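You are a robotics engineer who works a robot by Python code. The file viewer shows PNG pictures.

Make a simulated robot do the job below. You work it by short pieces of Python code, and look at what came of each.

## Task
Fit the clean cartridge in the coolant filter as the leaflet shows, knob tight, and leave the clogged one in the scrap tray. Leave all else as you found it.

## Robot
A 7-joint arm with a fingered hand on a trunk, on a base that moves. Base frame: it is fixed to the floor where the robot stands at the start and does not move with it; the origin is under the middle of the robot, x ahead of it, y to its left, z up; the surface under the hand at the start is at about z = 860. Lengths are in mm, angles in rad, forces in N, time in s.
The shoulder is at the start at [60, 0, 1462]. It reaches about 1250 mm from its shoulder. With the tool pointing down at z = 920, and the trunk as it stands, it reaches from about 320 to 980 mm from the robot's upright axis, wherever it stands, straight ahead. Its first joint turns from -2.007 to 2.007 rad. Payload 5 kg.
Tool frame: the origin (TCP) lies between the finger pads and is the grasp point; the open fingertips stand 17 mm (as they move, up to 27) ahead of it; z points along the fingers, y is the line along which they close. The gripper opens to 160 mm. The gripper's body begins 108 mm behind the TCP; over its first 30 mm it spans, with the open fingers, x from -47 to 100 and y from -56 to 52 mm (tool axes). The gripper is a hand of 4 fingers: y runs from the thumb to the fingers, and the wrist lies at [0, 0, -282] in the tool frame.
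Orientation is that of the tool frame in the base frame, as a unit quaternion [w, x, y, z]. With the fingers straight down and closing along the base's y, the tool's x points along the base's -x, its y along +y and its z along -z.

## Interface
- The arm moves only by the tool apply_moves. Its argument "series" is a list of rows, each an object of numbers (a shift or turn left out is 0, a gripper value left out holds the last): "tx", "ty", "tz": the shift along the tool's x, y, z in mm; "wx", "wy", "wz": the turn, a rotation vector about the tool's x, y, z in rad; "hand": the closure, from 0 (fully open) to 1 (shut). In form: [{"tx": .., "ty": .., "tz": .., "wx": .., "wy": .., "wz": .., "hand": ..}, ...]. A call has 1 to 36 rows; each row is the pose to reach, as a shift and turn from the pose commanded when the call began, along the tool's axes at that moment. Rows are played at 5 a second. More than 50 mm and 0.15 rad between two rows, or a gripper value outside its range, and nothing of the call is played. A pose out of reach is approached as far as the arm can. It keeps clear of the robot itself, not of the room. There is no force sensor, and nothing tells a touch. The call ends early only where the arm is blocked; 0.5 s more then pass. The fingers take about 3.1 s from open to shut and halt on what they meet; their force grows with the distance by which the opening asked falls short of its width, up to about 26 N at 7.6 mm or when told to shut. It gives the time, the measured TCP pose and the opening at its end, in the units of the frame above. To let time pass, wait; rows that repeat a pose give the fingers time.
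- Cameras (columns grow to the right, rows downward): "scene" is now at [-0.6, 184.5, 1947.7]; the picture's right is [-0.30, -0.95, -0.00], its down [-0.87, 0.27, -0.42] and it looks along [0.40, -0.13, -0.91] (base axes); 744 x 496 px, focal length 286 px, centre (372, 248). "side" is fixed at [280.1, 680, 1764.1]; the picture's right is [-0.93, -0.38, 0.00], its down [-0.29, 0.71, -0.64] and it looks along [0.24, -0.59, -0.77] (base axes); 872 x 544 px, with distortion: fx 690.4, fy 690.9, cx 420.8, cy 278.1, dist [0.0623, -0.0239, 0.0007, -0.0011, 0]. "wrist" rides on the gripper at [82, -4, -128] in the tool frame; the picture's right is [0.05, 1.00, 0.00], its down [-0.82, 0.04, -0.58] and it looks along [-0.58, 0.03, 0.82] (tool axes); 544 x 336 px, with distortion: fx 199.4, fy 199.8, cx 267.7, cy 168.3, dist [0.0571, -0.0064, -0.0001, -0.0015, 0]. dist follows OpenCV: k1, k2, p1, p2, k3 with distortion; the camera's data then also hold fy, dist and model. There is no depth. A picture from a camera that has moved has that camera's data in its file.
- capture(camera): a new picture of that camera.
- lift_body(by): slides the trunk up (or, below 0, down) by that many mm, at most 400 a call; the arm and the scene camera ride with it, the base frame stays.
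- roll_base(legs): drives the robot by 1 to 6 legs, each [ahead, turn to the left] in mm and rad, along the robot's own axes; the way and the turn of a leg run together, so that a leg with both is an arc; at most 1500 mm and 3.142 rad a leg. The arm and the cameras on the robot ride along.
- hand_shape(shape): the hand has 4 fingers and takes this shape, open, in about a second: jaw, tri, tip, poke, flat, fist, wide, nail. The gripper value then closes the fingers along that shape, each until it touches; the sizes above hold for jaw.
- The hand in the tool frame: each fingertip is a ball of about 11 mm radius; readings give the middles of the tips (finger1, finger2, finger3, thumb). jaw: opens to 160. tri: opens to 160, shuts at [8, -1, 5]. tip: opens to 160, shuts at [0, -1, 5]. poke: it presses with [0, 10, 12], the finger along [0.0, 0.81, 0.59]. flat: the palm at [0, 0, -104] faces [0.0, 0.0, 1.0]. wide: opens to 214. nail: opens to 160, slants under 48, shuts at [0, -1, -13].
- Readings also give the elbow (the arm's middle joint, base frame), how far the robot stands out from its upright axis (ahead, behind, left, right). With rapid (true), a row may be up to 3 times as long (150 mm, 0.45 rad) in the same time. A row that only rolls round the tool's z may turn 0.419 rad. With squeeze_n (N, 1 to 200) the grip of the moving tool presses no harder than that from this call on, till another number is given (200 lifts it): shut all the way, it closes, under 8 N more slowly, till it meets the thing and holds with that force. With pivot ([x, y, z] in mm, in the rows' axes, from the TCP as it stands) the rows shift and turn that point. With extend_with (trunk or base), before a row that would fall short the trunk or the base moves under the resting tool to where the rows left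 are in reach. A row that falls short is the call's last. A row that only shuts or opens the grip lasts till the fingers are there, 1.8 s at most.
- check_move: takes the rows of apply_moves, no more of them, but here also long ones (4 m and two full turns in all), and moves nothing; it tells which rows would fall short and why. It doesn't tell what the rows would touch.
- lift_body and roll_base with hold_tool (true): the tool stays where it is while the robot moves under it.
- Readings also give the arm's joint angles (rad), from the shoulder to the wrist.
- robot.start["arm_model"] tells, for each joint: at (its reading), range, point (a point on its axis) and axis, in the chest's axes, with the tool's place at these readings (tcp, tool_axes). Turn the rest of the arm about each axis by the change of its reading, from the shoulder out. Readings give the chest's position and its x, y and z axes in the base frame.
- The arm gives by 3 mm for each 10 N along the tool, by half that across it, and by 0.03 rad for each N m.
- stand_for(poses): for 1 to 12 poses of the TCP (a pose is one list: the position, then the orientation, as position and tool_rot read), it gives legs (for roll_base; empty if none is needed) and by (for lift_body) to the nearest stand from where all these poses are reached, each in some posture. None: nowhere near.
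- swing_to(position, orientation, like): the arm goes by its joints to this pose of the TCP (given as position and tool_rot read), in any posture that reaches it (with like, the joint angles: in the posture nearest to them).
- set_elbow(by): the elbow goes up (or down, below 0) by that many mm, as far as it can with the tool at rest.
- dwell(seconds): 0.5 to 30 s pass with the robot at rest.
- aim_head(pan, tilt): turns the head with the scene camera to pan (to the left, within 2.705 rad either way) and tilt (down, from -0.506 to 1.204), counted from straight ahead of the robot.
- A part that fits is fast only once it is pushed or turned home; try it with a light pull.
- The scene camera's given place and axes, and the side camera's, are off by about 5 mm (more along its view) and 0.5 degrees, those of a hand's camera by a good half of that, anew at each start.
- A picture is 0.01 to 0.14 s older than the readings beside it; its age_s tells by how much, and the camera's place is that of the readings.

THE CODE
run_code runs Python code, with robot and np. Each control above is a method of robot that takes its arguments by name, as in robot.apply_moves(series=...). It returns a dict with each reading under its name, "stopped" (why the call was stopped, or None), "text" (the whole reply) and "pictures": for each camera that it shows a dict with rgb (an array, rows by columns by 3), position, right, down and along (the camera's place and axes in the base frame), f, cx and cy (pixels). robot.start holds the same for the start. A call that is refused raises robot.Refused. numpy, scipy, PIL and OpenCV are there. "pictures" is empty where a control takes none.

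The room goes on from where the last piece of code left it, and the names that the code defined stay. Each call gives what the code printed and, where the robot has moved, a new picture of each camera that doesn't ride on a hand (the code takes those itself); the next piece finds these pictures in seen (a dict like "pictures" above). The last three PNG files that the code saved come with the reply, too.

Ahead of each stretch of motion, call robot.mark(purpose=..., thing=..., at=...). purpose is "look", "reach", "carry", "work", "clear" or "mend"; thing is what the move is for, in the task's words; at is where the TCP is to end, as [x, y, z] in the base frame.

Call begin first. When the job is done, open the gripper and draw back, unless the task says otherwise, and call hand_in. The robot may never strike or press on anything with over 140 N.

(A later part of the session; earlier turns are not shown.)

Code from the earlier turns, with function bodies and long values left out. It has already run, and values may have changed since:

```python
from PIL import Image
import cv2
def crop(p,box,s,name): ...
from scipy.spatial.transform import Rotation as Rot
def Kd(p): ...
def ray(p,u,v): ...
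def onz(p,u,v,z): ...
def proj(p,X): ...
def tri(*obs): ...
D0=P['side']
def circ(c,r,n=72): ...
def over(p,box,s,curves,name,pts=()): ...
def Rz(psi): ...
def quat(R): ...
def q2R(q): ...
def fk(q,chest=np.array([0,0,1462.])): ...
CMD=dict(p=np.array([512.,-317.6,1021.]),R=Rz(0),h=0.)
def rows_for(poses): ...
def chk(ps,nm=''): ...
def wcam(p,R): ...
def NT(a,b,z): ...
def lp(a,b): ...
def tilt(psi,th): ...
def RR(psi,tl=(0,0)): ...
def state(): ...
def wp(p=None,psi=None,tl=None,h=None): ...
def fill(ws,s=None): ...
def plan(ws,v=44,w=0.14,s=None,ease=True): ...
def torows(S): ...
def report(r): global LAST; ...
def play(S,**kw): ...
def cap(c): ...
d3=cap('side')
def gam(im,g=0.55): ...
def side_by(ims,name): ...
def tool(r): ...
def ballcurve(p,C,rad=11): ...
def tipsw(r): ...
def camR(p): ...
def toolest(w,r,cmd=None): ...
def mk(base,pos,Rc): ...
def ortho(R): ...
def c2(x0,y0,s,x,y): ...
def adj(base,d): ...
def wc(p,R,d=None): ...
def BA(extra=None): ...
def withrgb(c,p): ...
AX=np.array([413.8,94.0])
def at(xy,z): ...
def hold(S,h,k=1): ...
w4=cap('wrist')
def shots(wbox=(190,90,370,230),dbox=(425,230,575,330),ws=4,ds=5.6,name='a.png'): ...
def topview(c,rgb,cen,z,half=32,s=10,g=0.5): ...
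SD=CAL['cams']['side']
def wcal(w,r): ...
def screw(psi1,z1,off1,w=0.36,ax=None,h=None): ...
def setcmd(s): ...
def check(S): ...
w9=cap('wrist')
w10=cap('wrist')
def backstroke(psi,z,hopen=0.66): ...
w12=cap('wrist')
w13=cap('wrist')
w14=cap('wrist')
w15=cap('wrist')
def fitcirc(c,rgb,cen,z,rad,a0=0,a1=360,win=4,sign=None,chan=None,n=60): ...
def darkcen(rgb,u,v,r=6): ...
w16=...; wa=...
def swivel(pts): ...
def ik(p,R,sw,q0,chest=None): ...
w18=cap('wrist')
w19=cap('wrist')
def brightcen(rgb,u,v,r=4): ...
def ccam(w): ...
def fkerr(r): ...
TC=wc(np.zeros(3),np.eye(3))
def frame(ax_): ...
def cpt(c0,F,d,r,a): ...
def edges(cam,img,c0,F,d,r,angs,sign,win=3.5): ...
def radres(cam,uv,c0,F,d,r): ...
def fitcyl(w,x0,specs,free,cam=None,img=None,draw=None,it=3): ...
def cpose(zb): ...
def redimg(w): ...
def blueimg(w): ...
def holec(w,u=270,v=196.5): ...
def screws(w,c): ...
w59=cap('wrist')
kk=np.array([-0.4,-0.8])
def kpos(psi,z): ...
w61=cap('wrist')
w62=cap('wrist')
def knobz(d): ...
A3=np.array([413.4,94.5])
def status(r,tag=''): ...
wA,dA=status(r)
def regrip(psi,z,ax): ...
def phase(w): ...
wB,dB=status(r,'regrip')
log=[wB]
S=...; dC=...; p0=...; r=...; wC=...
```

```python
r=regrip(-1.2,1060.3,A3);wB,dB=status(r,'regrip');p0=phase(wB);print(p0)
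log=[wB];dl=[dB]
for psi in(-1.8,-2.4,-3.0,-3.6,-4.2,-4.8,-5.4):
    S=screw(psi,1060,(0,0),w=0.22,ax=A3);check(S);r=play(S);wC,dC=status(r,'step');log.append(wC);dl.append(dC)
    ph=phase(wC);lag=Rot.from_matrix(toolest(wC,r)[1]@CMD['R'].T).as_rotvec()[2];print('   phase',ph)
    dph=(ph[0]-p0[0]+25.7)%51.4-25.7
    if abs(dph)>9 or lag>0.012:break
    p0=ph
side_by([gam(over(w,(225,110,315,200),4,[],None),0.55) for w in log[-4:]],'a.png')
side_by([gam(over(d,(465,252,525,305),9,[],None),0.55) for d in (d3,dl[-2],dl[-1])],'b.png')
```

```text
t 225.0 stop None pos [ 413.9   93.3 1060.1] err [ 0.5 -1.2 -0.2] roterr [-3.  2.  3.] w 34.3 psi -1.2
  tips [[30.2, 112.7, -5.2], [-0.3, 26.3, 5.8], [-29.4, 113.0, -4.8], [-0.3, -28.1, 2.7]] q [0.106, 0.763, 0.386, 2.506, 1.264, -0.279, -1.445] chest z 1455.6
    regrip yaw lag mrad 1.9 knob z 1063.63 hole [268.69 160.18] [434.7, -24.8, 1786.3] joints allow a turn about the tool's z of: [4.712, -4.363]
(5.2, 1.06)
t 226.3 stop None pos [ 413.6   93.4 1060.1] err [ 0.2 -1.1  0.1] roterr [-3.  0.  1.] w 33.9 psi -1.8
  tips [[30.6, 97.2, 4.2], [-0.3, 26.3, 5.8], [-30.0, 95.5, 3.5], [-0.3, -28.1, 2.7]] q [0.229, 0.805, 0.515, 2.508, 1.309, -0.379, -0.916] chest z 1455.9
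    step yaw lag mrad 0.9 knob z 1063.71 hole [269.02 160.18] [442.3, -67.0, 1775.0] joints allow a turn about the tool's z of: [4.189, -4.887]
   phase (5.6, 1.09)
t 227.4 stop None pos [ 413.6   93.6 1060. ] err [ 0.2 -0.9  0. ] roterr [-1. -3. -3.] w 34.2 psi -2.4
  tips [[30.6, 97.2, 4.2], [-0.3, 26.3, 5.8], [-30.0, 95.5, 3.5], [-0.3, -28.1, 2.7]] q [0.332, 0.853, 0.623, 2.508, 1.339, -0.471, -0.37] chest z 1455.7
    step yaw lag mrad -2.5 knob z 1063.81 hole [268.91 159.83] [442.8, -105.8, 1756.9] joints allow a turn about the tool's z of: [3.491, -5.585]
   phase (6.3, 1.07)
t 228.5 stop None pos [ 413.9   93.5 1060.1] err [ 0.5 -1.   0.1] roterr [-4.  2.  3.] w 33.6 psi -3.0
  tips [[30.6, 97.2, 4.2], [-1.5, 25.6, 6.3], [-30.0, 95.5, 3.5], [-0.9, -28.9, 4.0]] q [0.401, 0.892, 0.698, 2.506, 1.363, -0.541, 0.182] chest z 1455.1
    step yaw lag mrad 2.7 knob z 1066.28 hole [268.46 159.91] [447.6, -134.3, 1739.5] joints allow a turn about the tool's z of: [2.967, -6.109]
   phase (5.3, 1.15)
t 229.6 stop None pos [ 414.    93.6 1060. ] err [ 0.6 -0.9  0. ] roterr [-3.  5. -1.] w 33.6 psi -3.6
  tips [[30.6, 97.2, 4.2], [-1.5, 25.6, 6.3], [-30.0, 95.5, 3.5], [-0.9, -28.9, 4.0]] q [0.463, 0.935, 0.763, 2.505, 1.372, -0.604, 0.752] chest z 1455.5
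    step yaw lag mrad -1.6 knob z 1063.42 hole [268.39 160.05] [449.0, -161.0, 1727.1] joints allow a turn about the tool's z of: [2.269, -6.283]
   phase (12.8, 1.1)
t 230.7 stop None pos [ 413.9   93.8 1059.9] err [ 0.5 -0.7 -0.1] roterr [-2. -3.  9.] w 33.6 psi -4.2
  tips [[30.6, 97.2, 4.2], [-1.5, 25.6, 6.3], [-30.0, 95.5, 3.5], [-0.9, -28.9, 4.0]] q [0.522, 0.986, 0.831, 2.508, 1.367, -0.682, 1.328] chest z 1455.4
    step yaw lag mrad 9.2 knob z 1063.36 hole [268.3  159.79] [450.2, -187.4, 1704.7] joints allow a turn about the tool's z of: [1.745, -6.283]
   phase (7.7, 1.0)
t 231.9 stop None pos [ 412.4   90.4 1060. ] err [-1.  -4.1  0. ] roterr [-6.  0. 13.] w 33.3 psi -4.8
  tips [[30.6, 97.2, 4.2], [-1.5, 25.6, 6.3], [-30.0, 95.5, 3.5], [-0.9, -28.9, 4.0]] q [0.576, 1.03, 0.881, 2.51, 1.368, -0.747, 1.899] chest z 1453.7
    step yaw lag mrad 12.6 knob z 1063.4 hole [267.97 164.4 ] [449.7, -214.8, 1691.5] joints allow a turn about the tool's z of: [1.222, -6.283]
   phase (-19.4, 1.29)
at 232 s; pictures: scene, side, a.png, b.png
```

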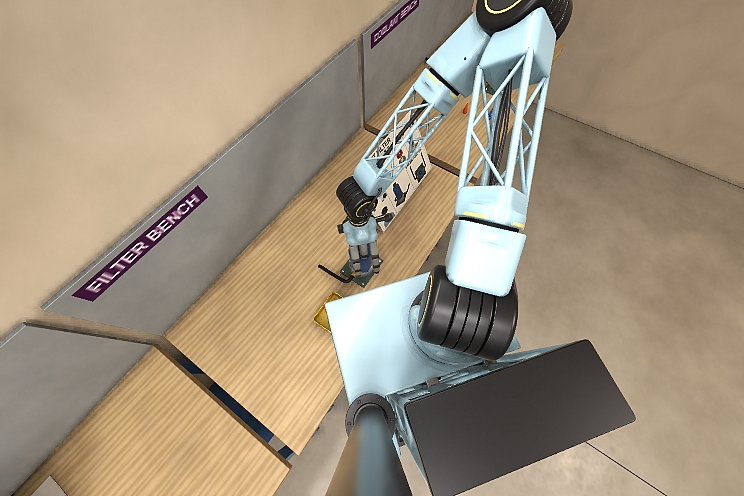

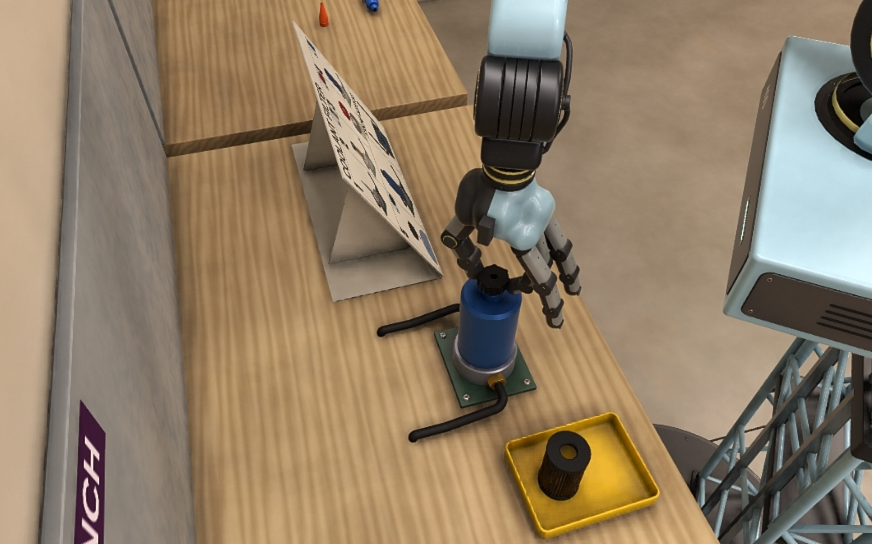

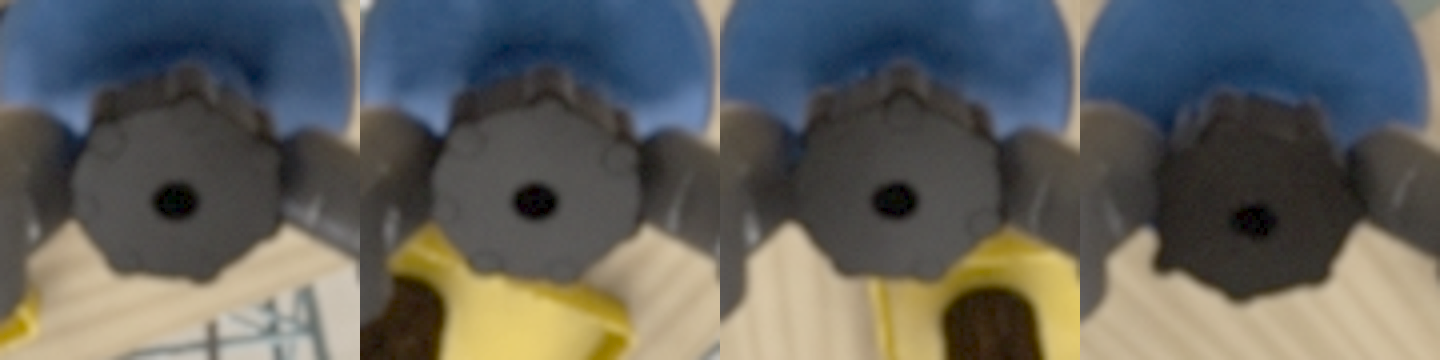

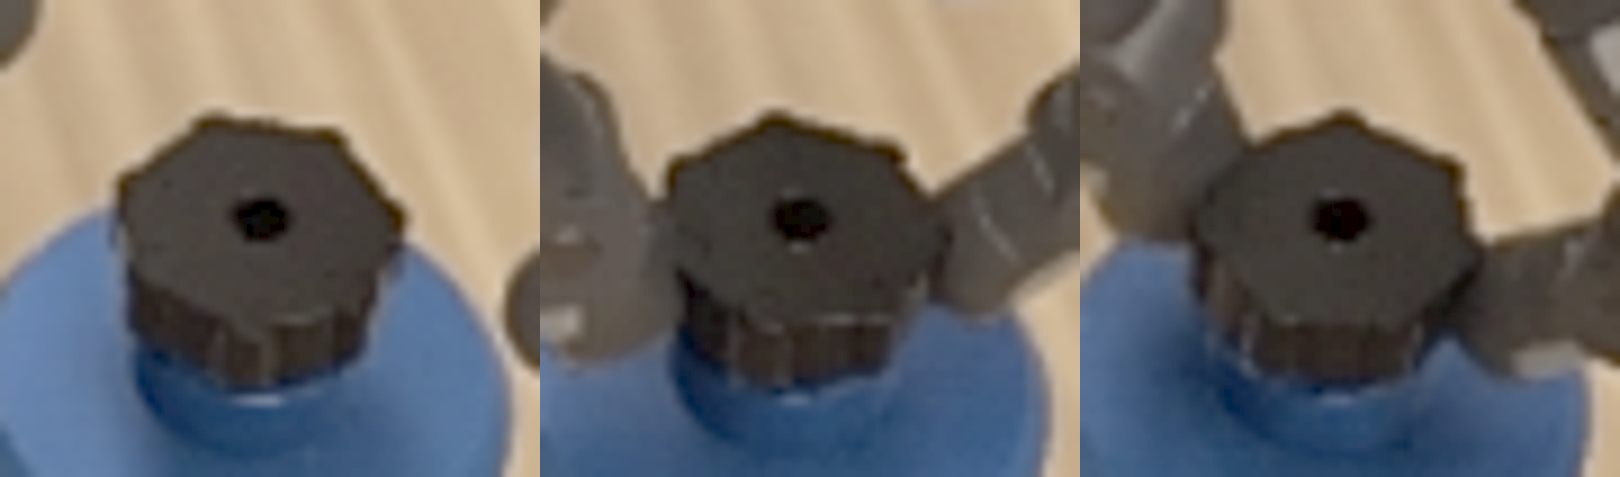

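```python
def sphase(d):
    img=d['rgb'].astype(np.float32).mean(2);hs=darkcen(d['rgb'],493.6,275.5,r=3);c0=onz(SD,*hs,1063.4)
    A=np.radians(np.arange(-140,-35,2.));rad=[]
    for a in A:
        rr=np.linspace(15,26,56);m=proj(SD,np.stack([c0[0]+rr*np.cos(a),c0[1]+rr*np.sin(a),np.full(56,1063.4)],1)).astype(np.float32)
        v=cv2.remap(img,m[None,:,0],m[None,:,1],cv2.INTER_CUBIC)[0];th=(v[:6].mean()+v[-6:].mean())/2;rad.append(rr[np.argmax(v>th)])
    M=np.stack([np.cos(7*A),np.sin(7*A),np.ones_like(A),np.cos(A),np.sin(A)],1);k=np.linalg.lstsq(M,np.array(rad),rcond=None)[0]
    return round(float(np.degrees(np.arctan2(k[1],k[0]))/7),1),round(float(np.hypot(k[0],k[1])),2)
print('orig',sphase(d3),sphase(D0),[sphase(d) for d in dl[-3:]])
S=screw(-5.1,1060,(0,0),w=0.12,ax=A3,h=1.0);check(S);r=play(S);wD,dD=status(r,'step');print(sphase(dD),phase(wD))
side_by([gam(over(w,(225,110,315,200),5,[],None),0.55) for w in (log[-1],wD)],'a.png')
side_by([topview(SD,d['rgb'],AX,1063.4,half=28,s=9) for d in (d3,dl[-1],dD)],'b.png')
```

```text
orig (0.0, 1.08) (-0.1, 1.07) [(25.5, 0.74), (-10.3, 1.08), (-22.8, 1.15)]
t 233.0 stop None pos [ 413.    91.6 1061.2] err [-0.4 -2.9  1.2] roterr [-4.  2. 11.] w 33.3 psi -5.1
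  tips [[30.6, 97.2, 4.2], [-1.5, 25.6, 6.3], [-30.0, 95.5, 3.5], [-0.9, -28.9, 4.0]] q [0.599, 1.058, 0.906, 2.51, 1.368, -0.778, 2.189] chest z 1454.8
    step yaw lag mrad 11.7 knob z 1063.55 hole [268.16 162.99] [450.1, -223.5, 1681.0] joints allow a turn about the tool's z of: [0.873, -6.283]
(-25.2, 1.07) (14.4, 0.99)
at 233 s; pictures: scene, side, a.png, b.png
```

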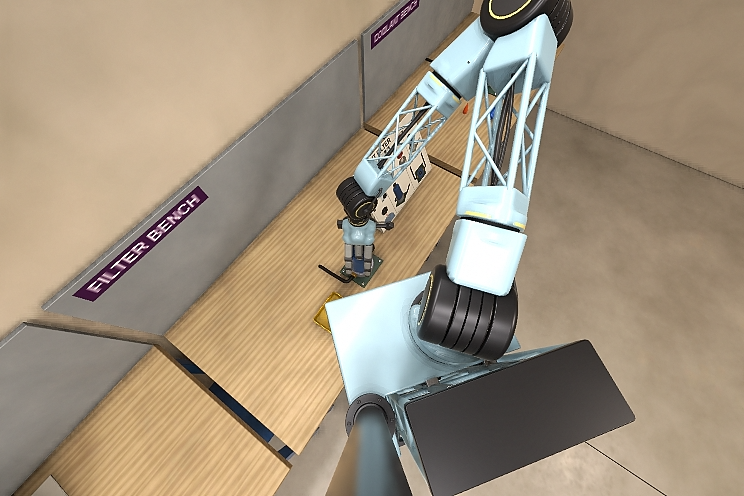

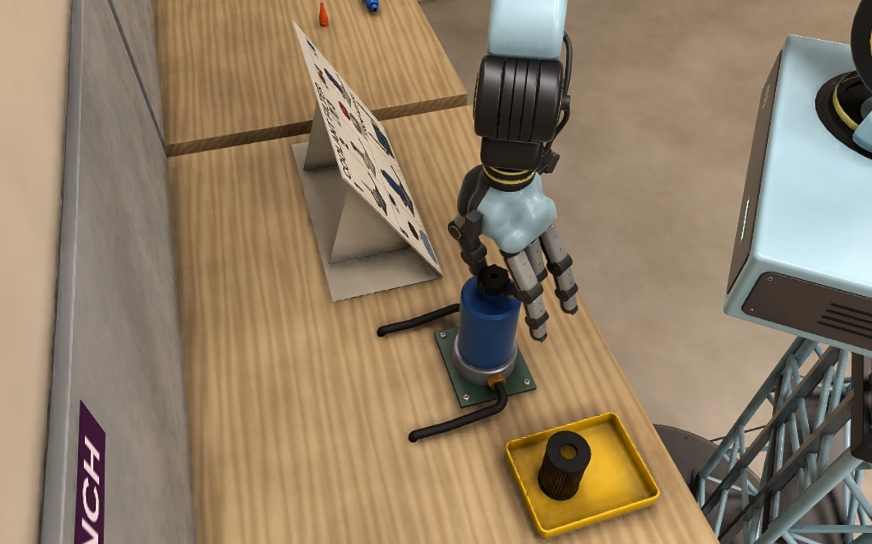

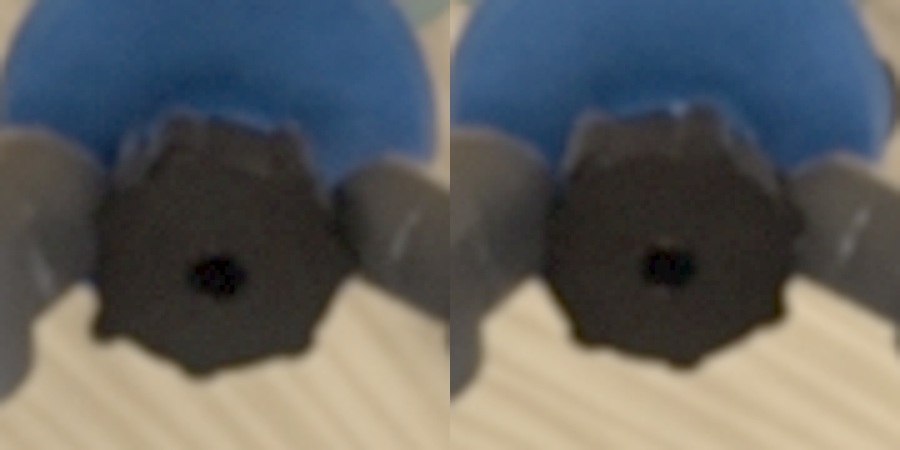

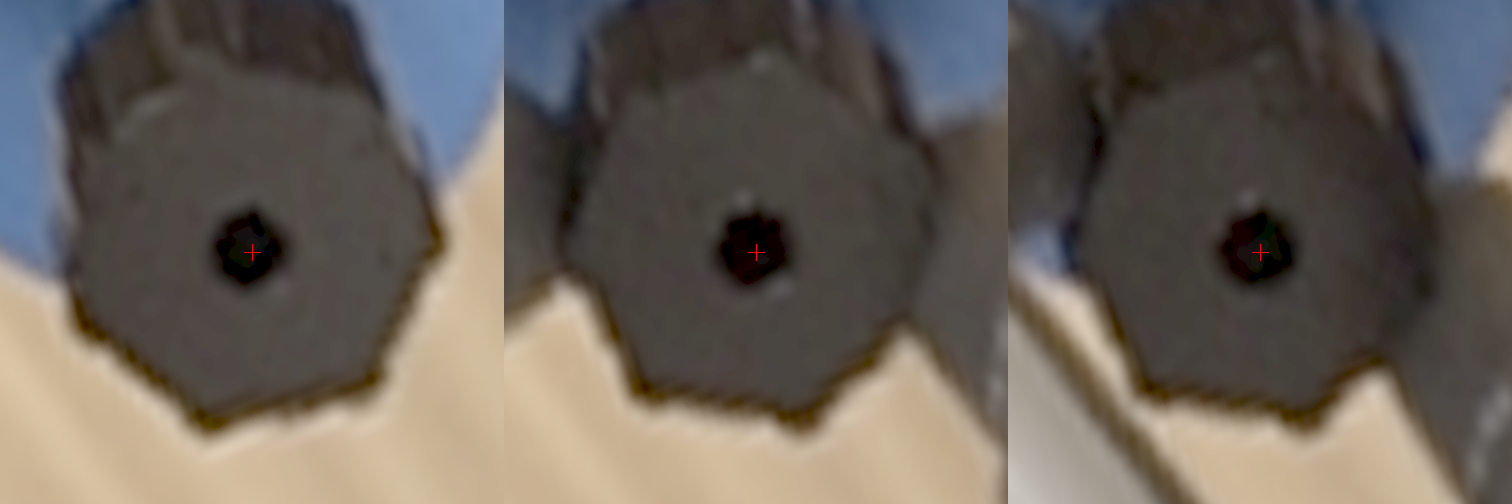

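```python
S=screw(-5.5,1060,(0,0),w=0.12,ax=A3,h=1.0);check(S);r=play(S);wE,dE=status(r,'step');print(phase(wE))
def absph(w,psi): return (psi*180/np.pi+180-phase(w)[0])%(360/7)
print([round(absph(w,p),1) for w,p in((log[-3],-3.6),(log[-2],-4.2),(log[-1],-4.8),(wD,-5.1),(wE,-5.5))])
side_by([gam(over(w,(225,110,315,200),5,[],None),0.55) for w in (wD,wE)]+[topview(SD,dE['rgb'],AX,1063.4,half=28,s=8)],'a.png')
```

```text
t 234.4 stop None pos [ 411.4   91.4 1059.7] err [-2.  -3.1 -0.3] roterr [-4.  5. 12.] w 33.3 psi -5.5
  tips [[30.6, 97.2, 4.2], [-1.5, 25.6, 6.3], [-30.0, 95.5, 3.5], [-0.9, -28.9, 4.0]] q [0.625, 1.089, 0.937, 2.506, 1.375, -0.82, 2.573] chest z 1454.4
    step yaw lag mrad 11.4 knob z 1064.79 hole [268.36 162.17] [447.2, -239.6, 1662.2] joints allow a turn about the tool's z of: [0.524, -6.283]
(-9.5, 1.09)
[12.4, 34.5, 27.2, 27.7, 28.7]
at 234 s; pictures: scene, side, a.png
```

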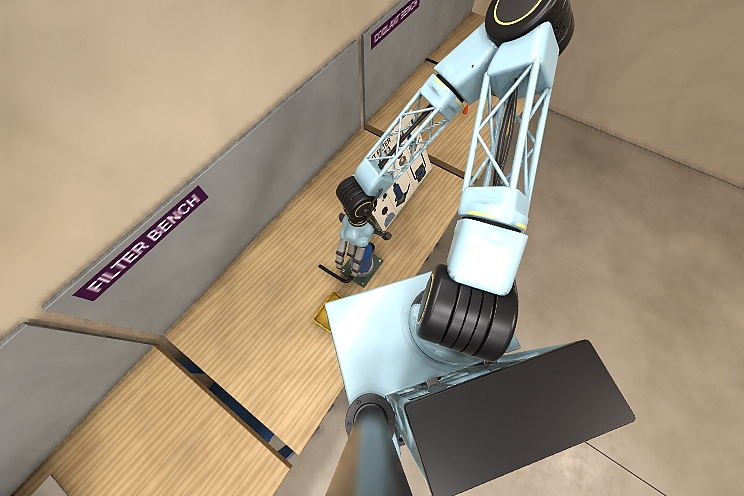

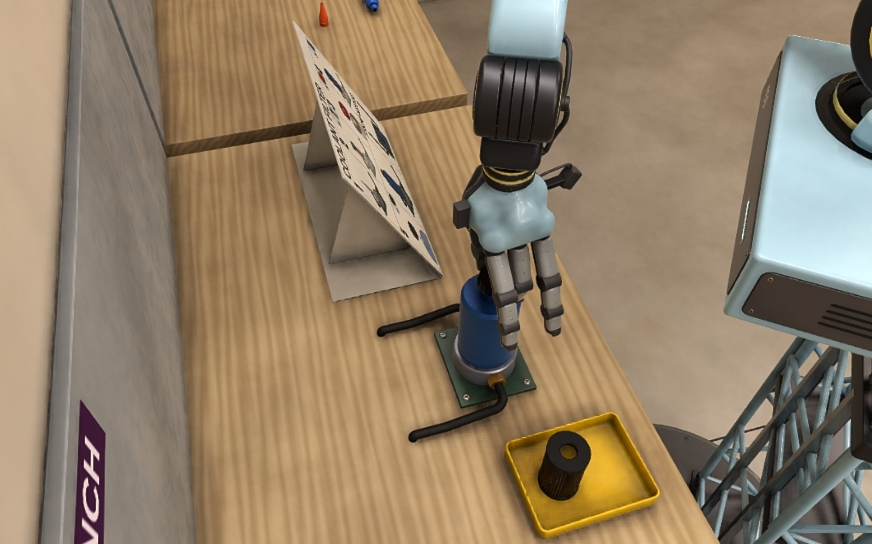

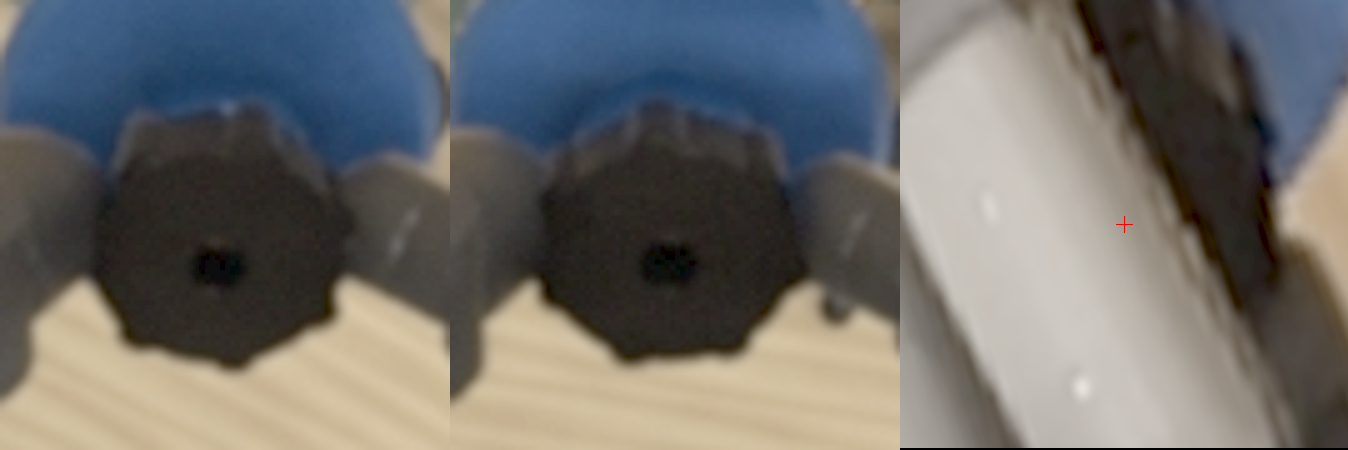

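```python
seq=[('w4',w4,-4.6),('w9',w9,-5.4),('w10',w10,-0.4),('w12',w12,-5.9),('w13',w13,-0.5),('w14',w14,-5.8),('w15',w15,-0.5),('wa',wa,-5.8),('w16',w16,-0.5),('w18',w18,0.8),('w19',w19,0.8),('w59',w59,0.8),('w61',w61,1.3),('w62',w62,-4.1),('wA',wA,-5.3),('wB',wB,-1.2),('wE',wE,-5.5)]
for nm,w,psi in seq: print(nm,phase(w),round(absph(w,psi),1))
print(knobz(d3),knobz(D0),knobz(dl[-1]),knobz(dl[-2]),knobz(dD))
side_by([gam(over(d,(452,255,532,395),7,[],None),0.6) for d in (d3,dl[-1])],'a.png')
a=d3['rgb'].astype(float);b=dl[-1]['rgb'].astype(float)
for nm,box in dict(bowl_bottom=(470,355,505,378),bowl_chamfer=(468,302,505,322),base=(440,385,530,410)).items():
    x0,y0,x1,y1=box;A_=a[y0:y1,x0:x1].mean(2).astype(np.float32);B_=b[y0:y1,x0:x1].mean(2).astype(np.float32)
    M=np.eye(2,3,dtype=np.float32);cc,M=cv2.findTransformECC(A_,B_,M,cv2.MOTION_TRANSLATION,(3,100,1e-6),None,1);print(nm,round(cc,3),M[:,2])
```

```text
w4 (17.7, 1.43) 1.6
w9 (18.5, 0.92) 6.4
w10 (17.1, 0.89) 37.1
w12 (13.1, 0.95) 34.6
w13 (23.4, 0.63) 25.1
w14 (22.3, 0.81) 31.1
w15 (-23.5, 1.14) 20.6
wa (-18.7, 1.01) 20.7
w16 (-18.3, 1.07) 15.4
w18 (-16.8, 0.92) 36.9
w19 (-16.1, 0.92) 36.2
w59 (-15.2, 0.99) 35.3
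w61 (-13.5, 0.98) 10.8
w62 (-21.9, 1.73) 18.4
wA (-14.8, 0.81) 45.4
wB (5.2, 1.06) 3.2
wE (-9.5, 1.09) 28.7
(array([493.65, 275.62]), np.float64(1063.5630525100282)) (array([493.57, 275.69]), np.float64(1063.3936816434943)) (array([493.49, 275.68]), np.float64(1063.3965307090139)) (array([493.44, 275.69]), np.float64(1063.3573933314008)) (array([493.43, 275.6 ]), np.float64(1063.5465460588612))
bowl_bottom 0.996 [-0.02 -0.03]
bowl_chamfer 0.769 [-2.36  0.17]
base 0.995 [0.07 0.02]
at 234 s; pictures: a.png
```

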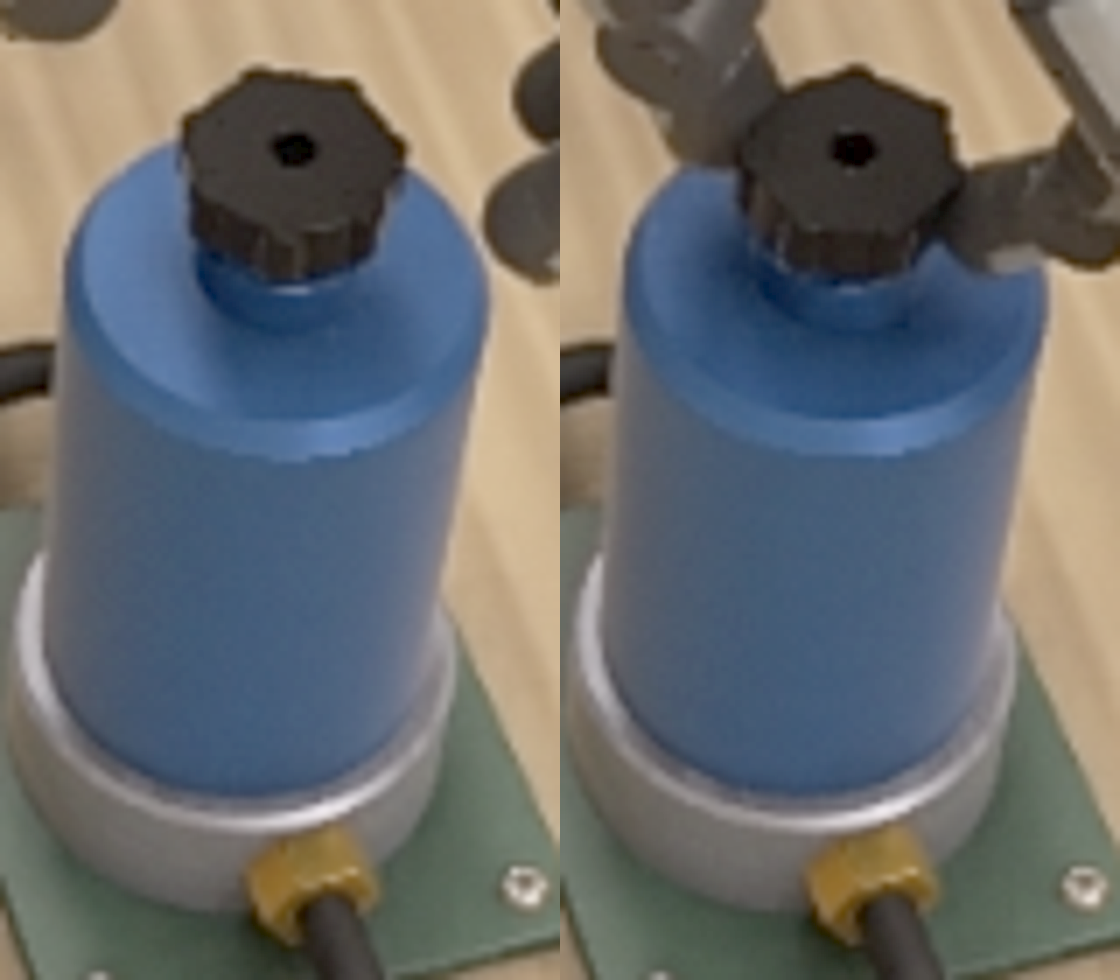

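```python
robot.mark(purpose='work',thing='knob',at=[413.4,94.5,1060])
r=robot.hand_shape(shape='jaw');CMD['h']=0.;report(r)
S=screw(-4.0,1060,(0,0),w=0.25,ax=A3,h=0.7);check(S)
r=play(hold(S,1.0,2));r=play(hold([],1.0,3));wF,dF=status(r,'jaw');print(sphase(dF),absph(wF,-4.0))
S=screw(-4.9,1060,(0,0),w=0.15,ax=A3,h=1.0);check(S);r=play(S);wG,dG=status(r,'jaw turn');print(sphase(dG),absph(wG,-4.9))
side_by([gam(over(w,(215,110,325,210),5,[],None),0.55) for w in (wF,wG)],'a.png')
side_by([topview(SD,d['rgb'],AX,1063.4,half=28,s=9) for d in (dD,dF,dG)],'b.png')
```

```text
t 235.3 stop None pos [ 414.5   94.4 1060.1] err [ 1.1 -0.1  0.1] roterr [-3.  3. -1.] w 159.6 psi -5.5
  tips [[30.2, 90.3, 5.9], [0.4, 87.1, 7.6], [-30.3, 90.9, 5.9], [-1.0, -87.9, 6.1]] q [0.623, 1.091, 0.939, 2.506, 1.374, -0.822, 2.588] chest z 1454.1
t 239.2 stop None pos [ 413.5   96.1 1060.3] err [0.1 1.6 0.3] roterr [ 1. -3.  0.] w 24.2 psi -4.0
  tips [[30.8, 4.4, 4.0], [-0.1, 29.7, 5.8], [-29.6, 4.9, 3.8], [-0.1, -29.0, 2.9]] q [0.501, 0.967, 0.805, 2.508, 1.363, -0.651, 1.148] chest z 1456.1
t 239.9 stop None pos [ 415.1   96.6 1061.2] err [1.7 2.1 1.2] roterr [-1. -2.  3.] w 20.6 psi -4.0
  tips [[31.0, -0.3, 3.0], [0.1, 30.5, 6.3], [-29.8, -2.9, 1.0], [-0.2, -26.4, 3.6]] q [0.499, 0.965, 0.805, 2.505, 1.37, -0.651, 1.141] chest z 1456.1
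    jaw yaw lag mrad 2.3 knob z 1063.32 hole [271.13 158.85] [452.2, -175.7, 1714.7] joints allow a turn about the tool's z of: [1.92, -6.283]
(-8.5, 1.57) 31.474024804813567
t 242.1 stop None pos [ 416.    93.7 1061.6] err [ 2.6 -0.8  1.6] roterr [-3. -3. 13.] w 20.4 psi -4.9
  tips [[30.2, -2.4, 0.9], [0.1, 30.5, 6.3], [-29.8, -2.9, 1.0], [0.0, -25.6, 3.3]] q [0.578, 1.035, 0.888, 2.505, 1.37, -0.75, 1.998] chest z 1454.5
    jaw turn yaw lag mrad 13.1 knob z 1063.43 hole [272.04 159.22] [449.7, -215.2, 1683.2] joints allow a turn about the tool's z of: [1.047, -6.283]
(12.7, 2.94) 27.40782324303946
at 242 s; pictures: scene, side, a.png, b.png
```

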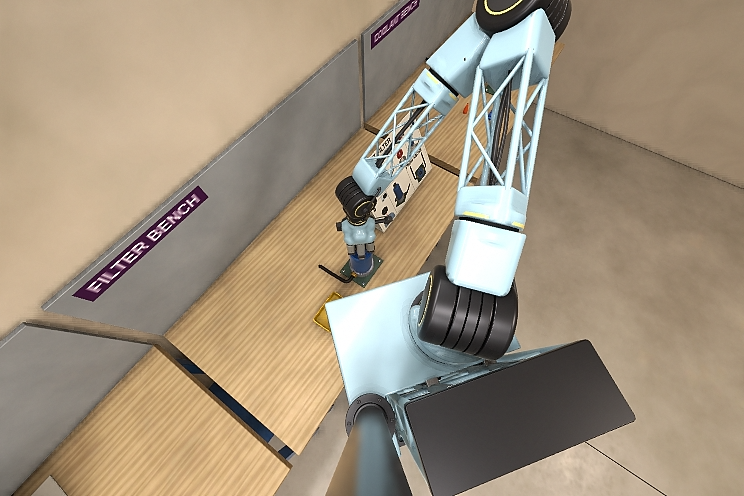

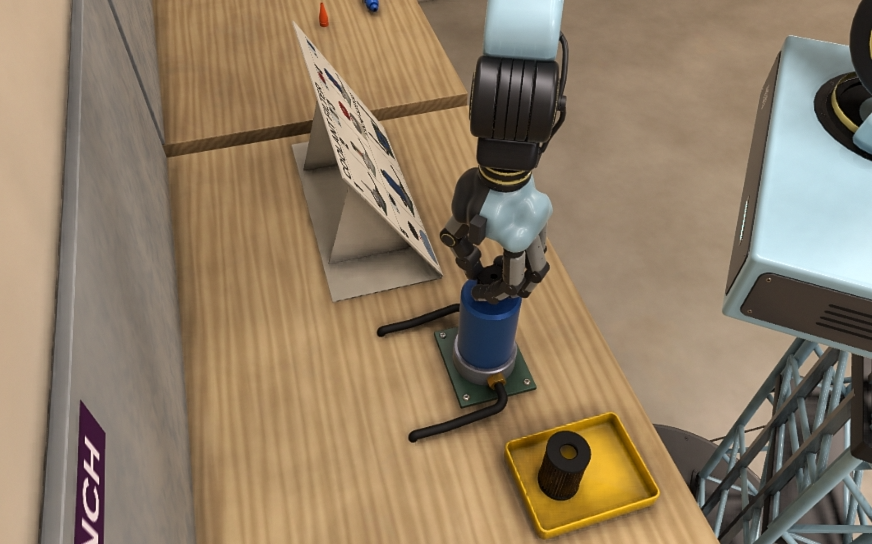

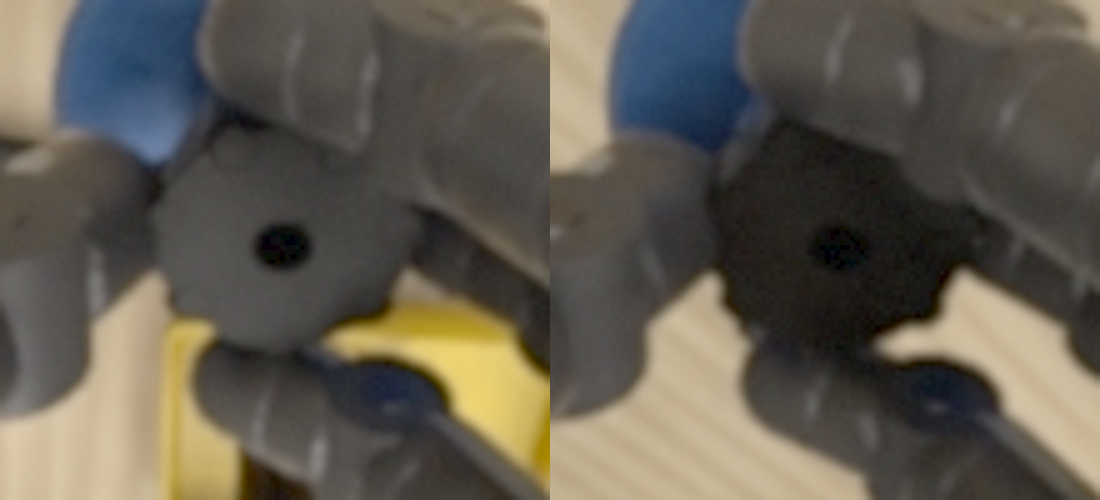

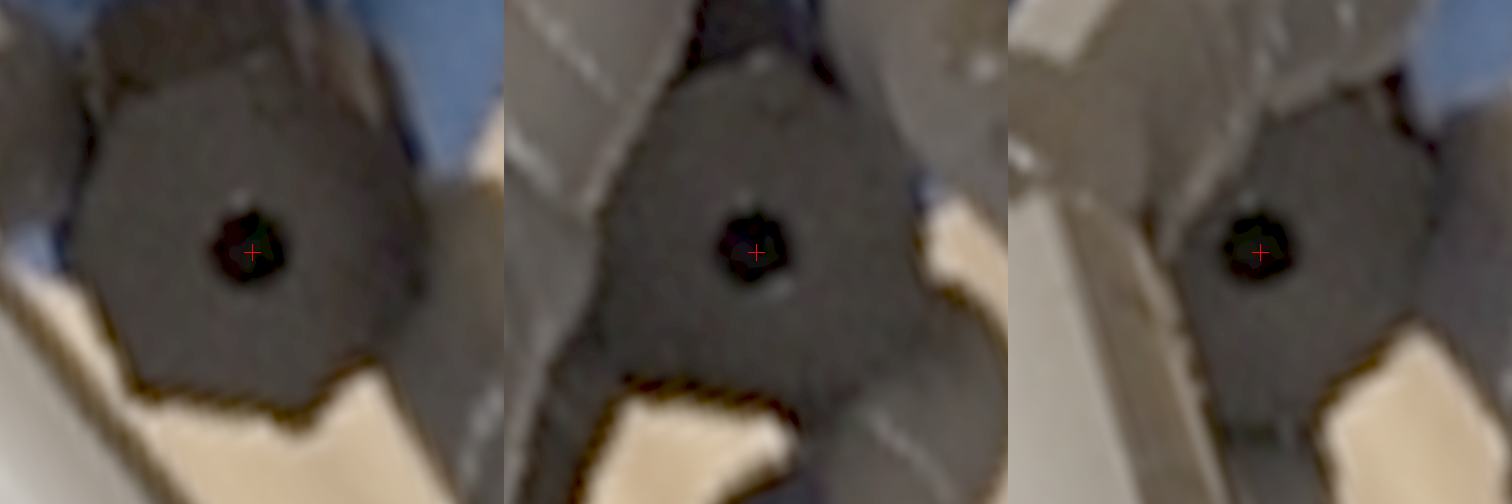

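```python
robot.mark(purpose='clear',thing='knob',at=[440,-110,1140])
S=hold([],0.55,1);play(S)
S=plan([wp(at(A3,1095),h=0.4),wp([420,50,1128],h=0.25),wp([440,-110,1140],h=0.0)],v=[24,40,44]);check(S)
r=play(S);dH=cap('side');sH=cap('scene')
print(knobz(D0),knobz(dH),sphase(dH))
side_by([gam(over(d,(425,255,550,415),5.5,[],None),0.65) for d in (D0,dH)],'a.png')
diff=np.abs(cv2.GaussianBlur(dH['rgb'],(3,3),0).astype(int)-cv2.GaussianBlur(D0['rgb'],(3,3),0)).max(2)
Image.fromarray(np.clip(diff*4,0,255).astype(np.uint8)).save('b.png')
gam(over(dH,(490,395,680,544),5,[],None),0.7).save('c.png')
```

```text
t 245.2 stop None pos [ 413.5   94.2 1061.1] err [ 0.1 -0.3  1.1] roterr [-0. -3.  1.] w 72.4 psi -4.9
  tips [[29.3, 46.2, 6.3], [0.2, 46.4, 6.8], [-30.2, 46.5, 5.6], [0.8, -49.1, 4.4]] q [0.585, 1.045, 0.894, 2.508, 1.363, -0.763, 2.012] chest z 1454.7
t 247.3 stop None pos [ 440.6 -111.8 1140.8] err [ 0.6 -1.8  0.8] roterr [2. 1. 3.] w 114.7 psi -4.9
  tips [[30.2, 71.4, 7.1], [-0.4, 71.0, 6.8], [-29.5, 70.8, 6.2], [-0.2, -71.4, 5.5]] q [1.14, 0.805, 0.97, 2.475, 1.754, -0.648, 1.182] chest z 1454.3
(array([493.57, 275.69]), np.float64(1063.3936816434943)) (array([493.46, 275.68]), np.float64(1063.3763054971769)) (-22.4, 1.26)
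at 248 s; pictures: scene, side, a.png, b.png, c.png
```

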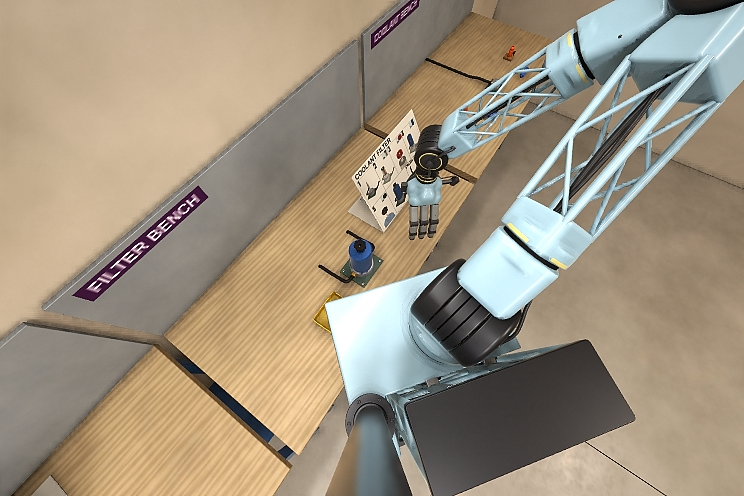

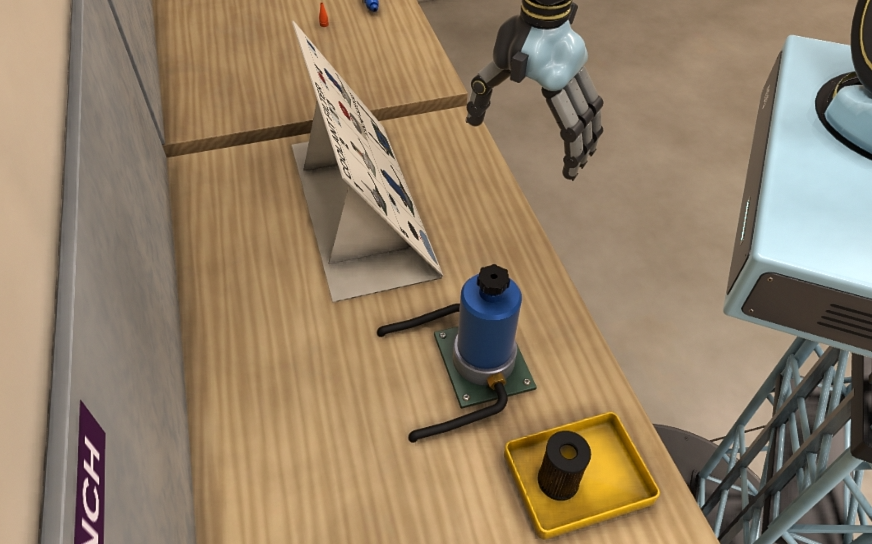

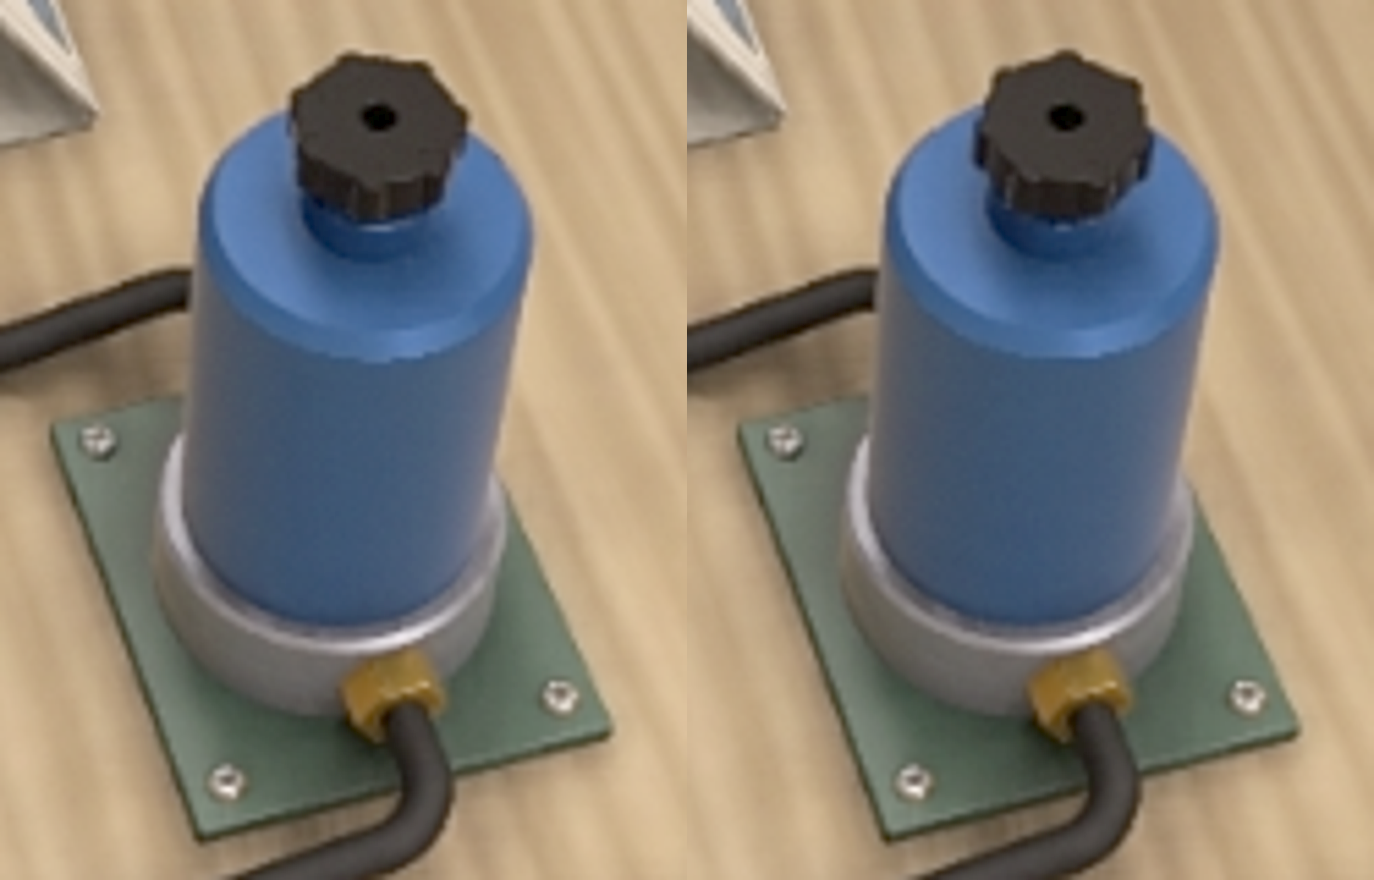

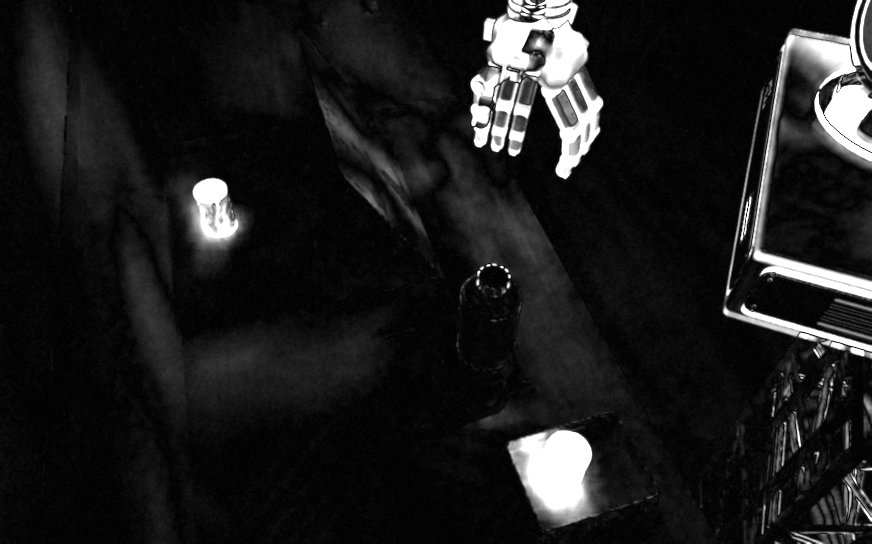

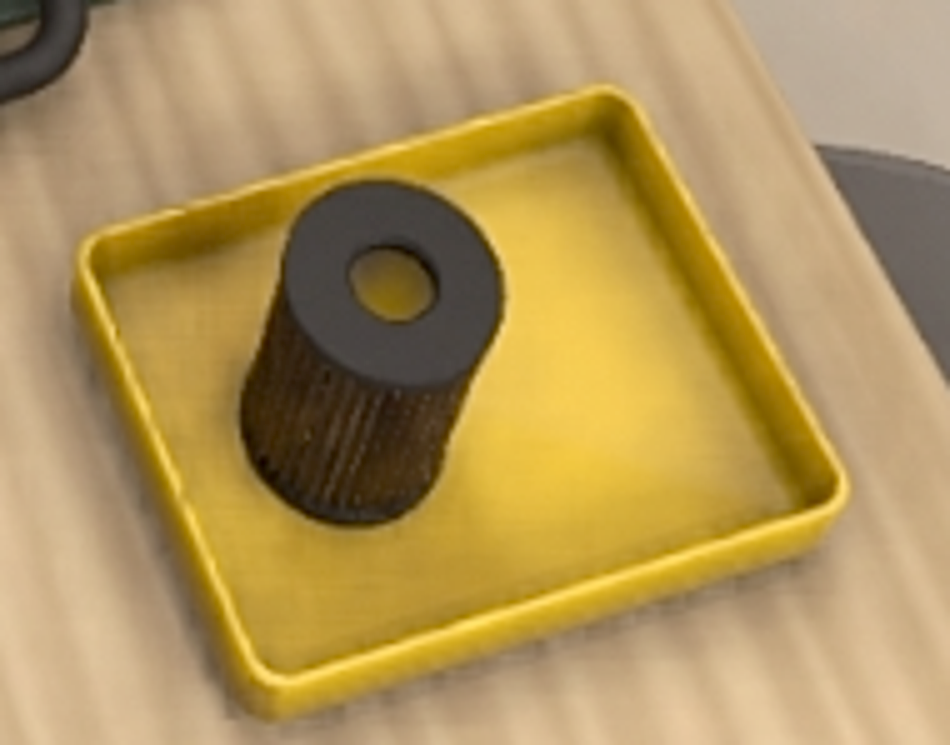

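Request:
hand_in()

```text
Handed in.
```

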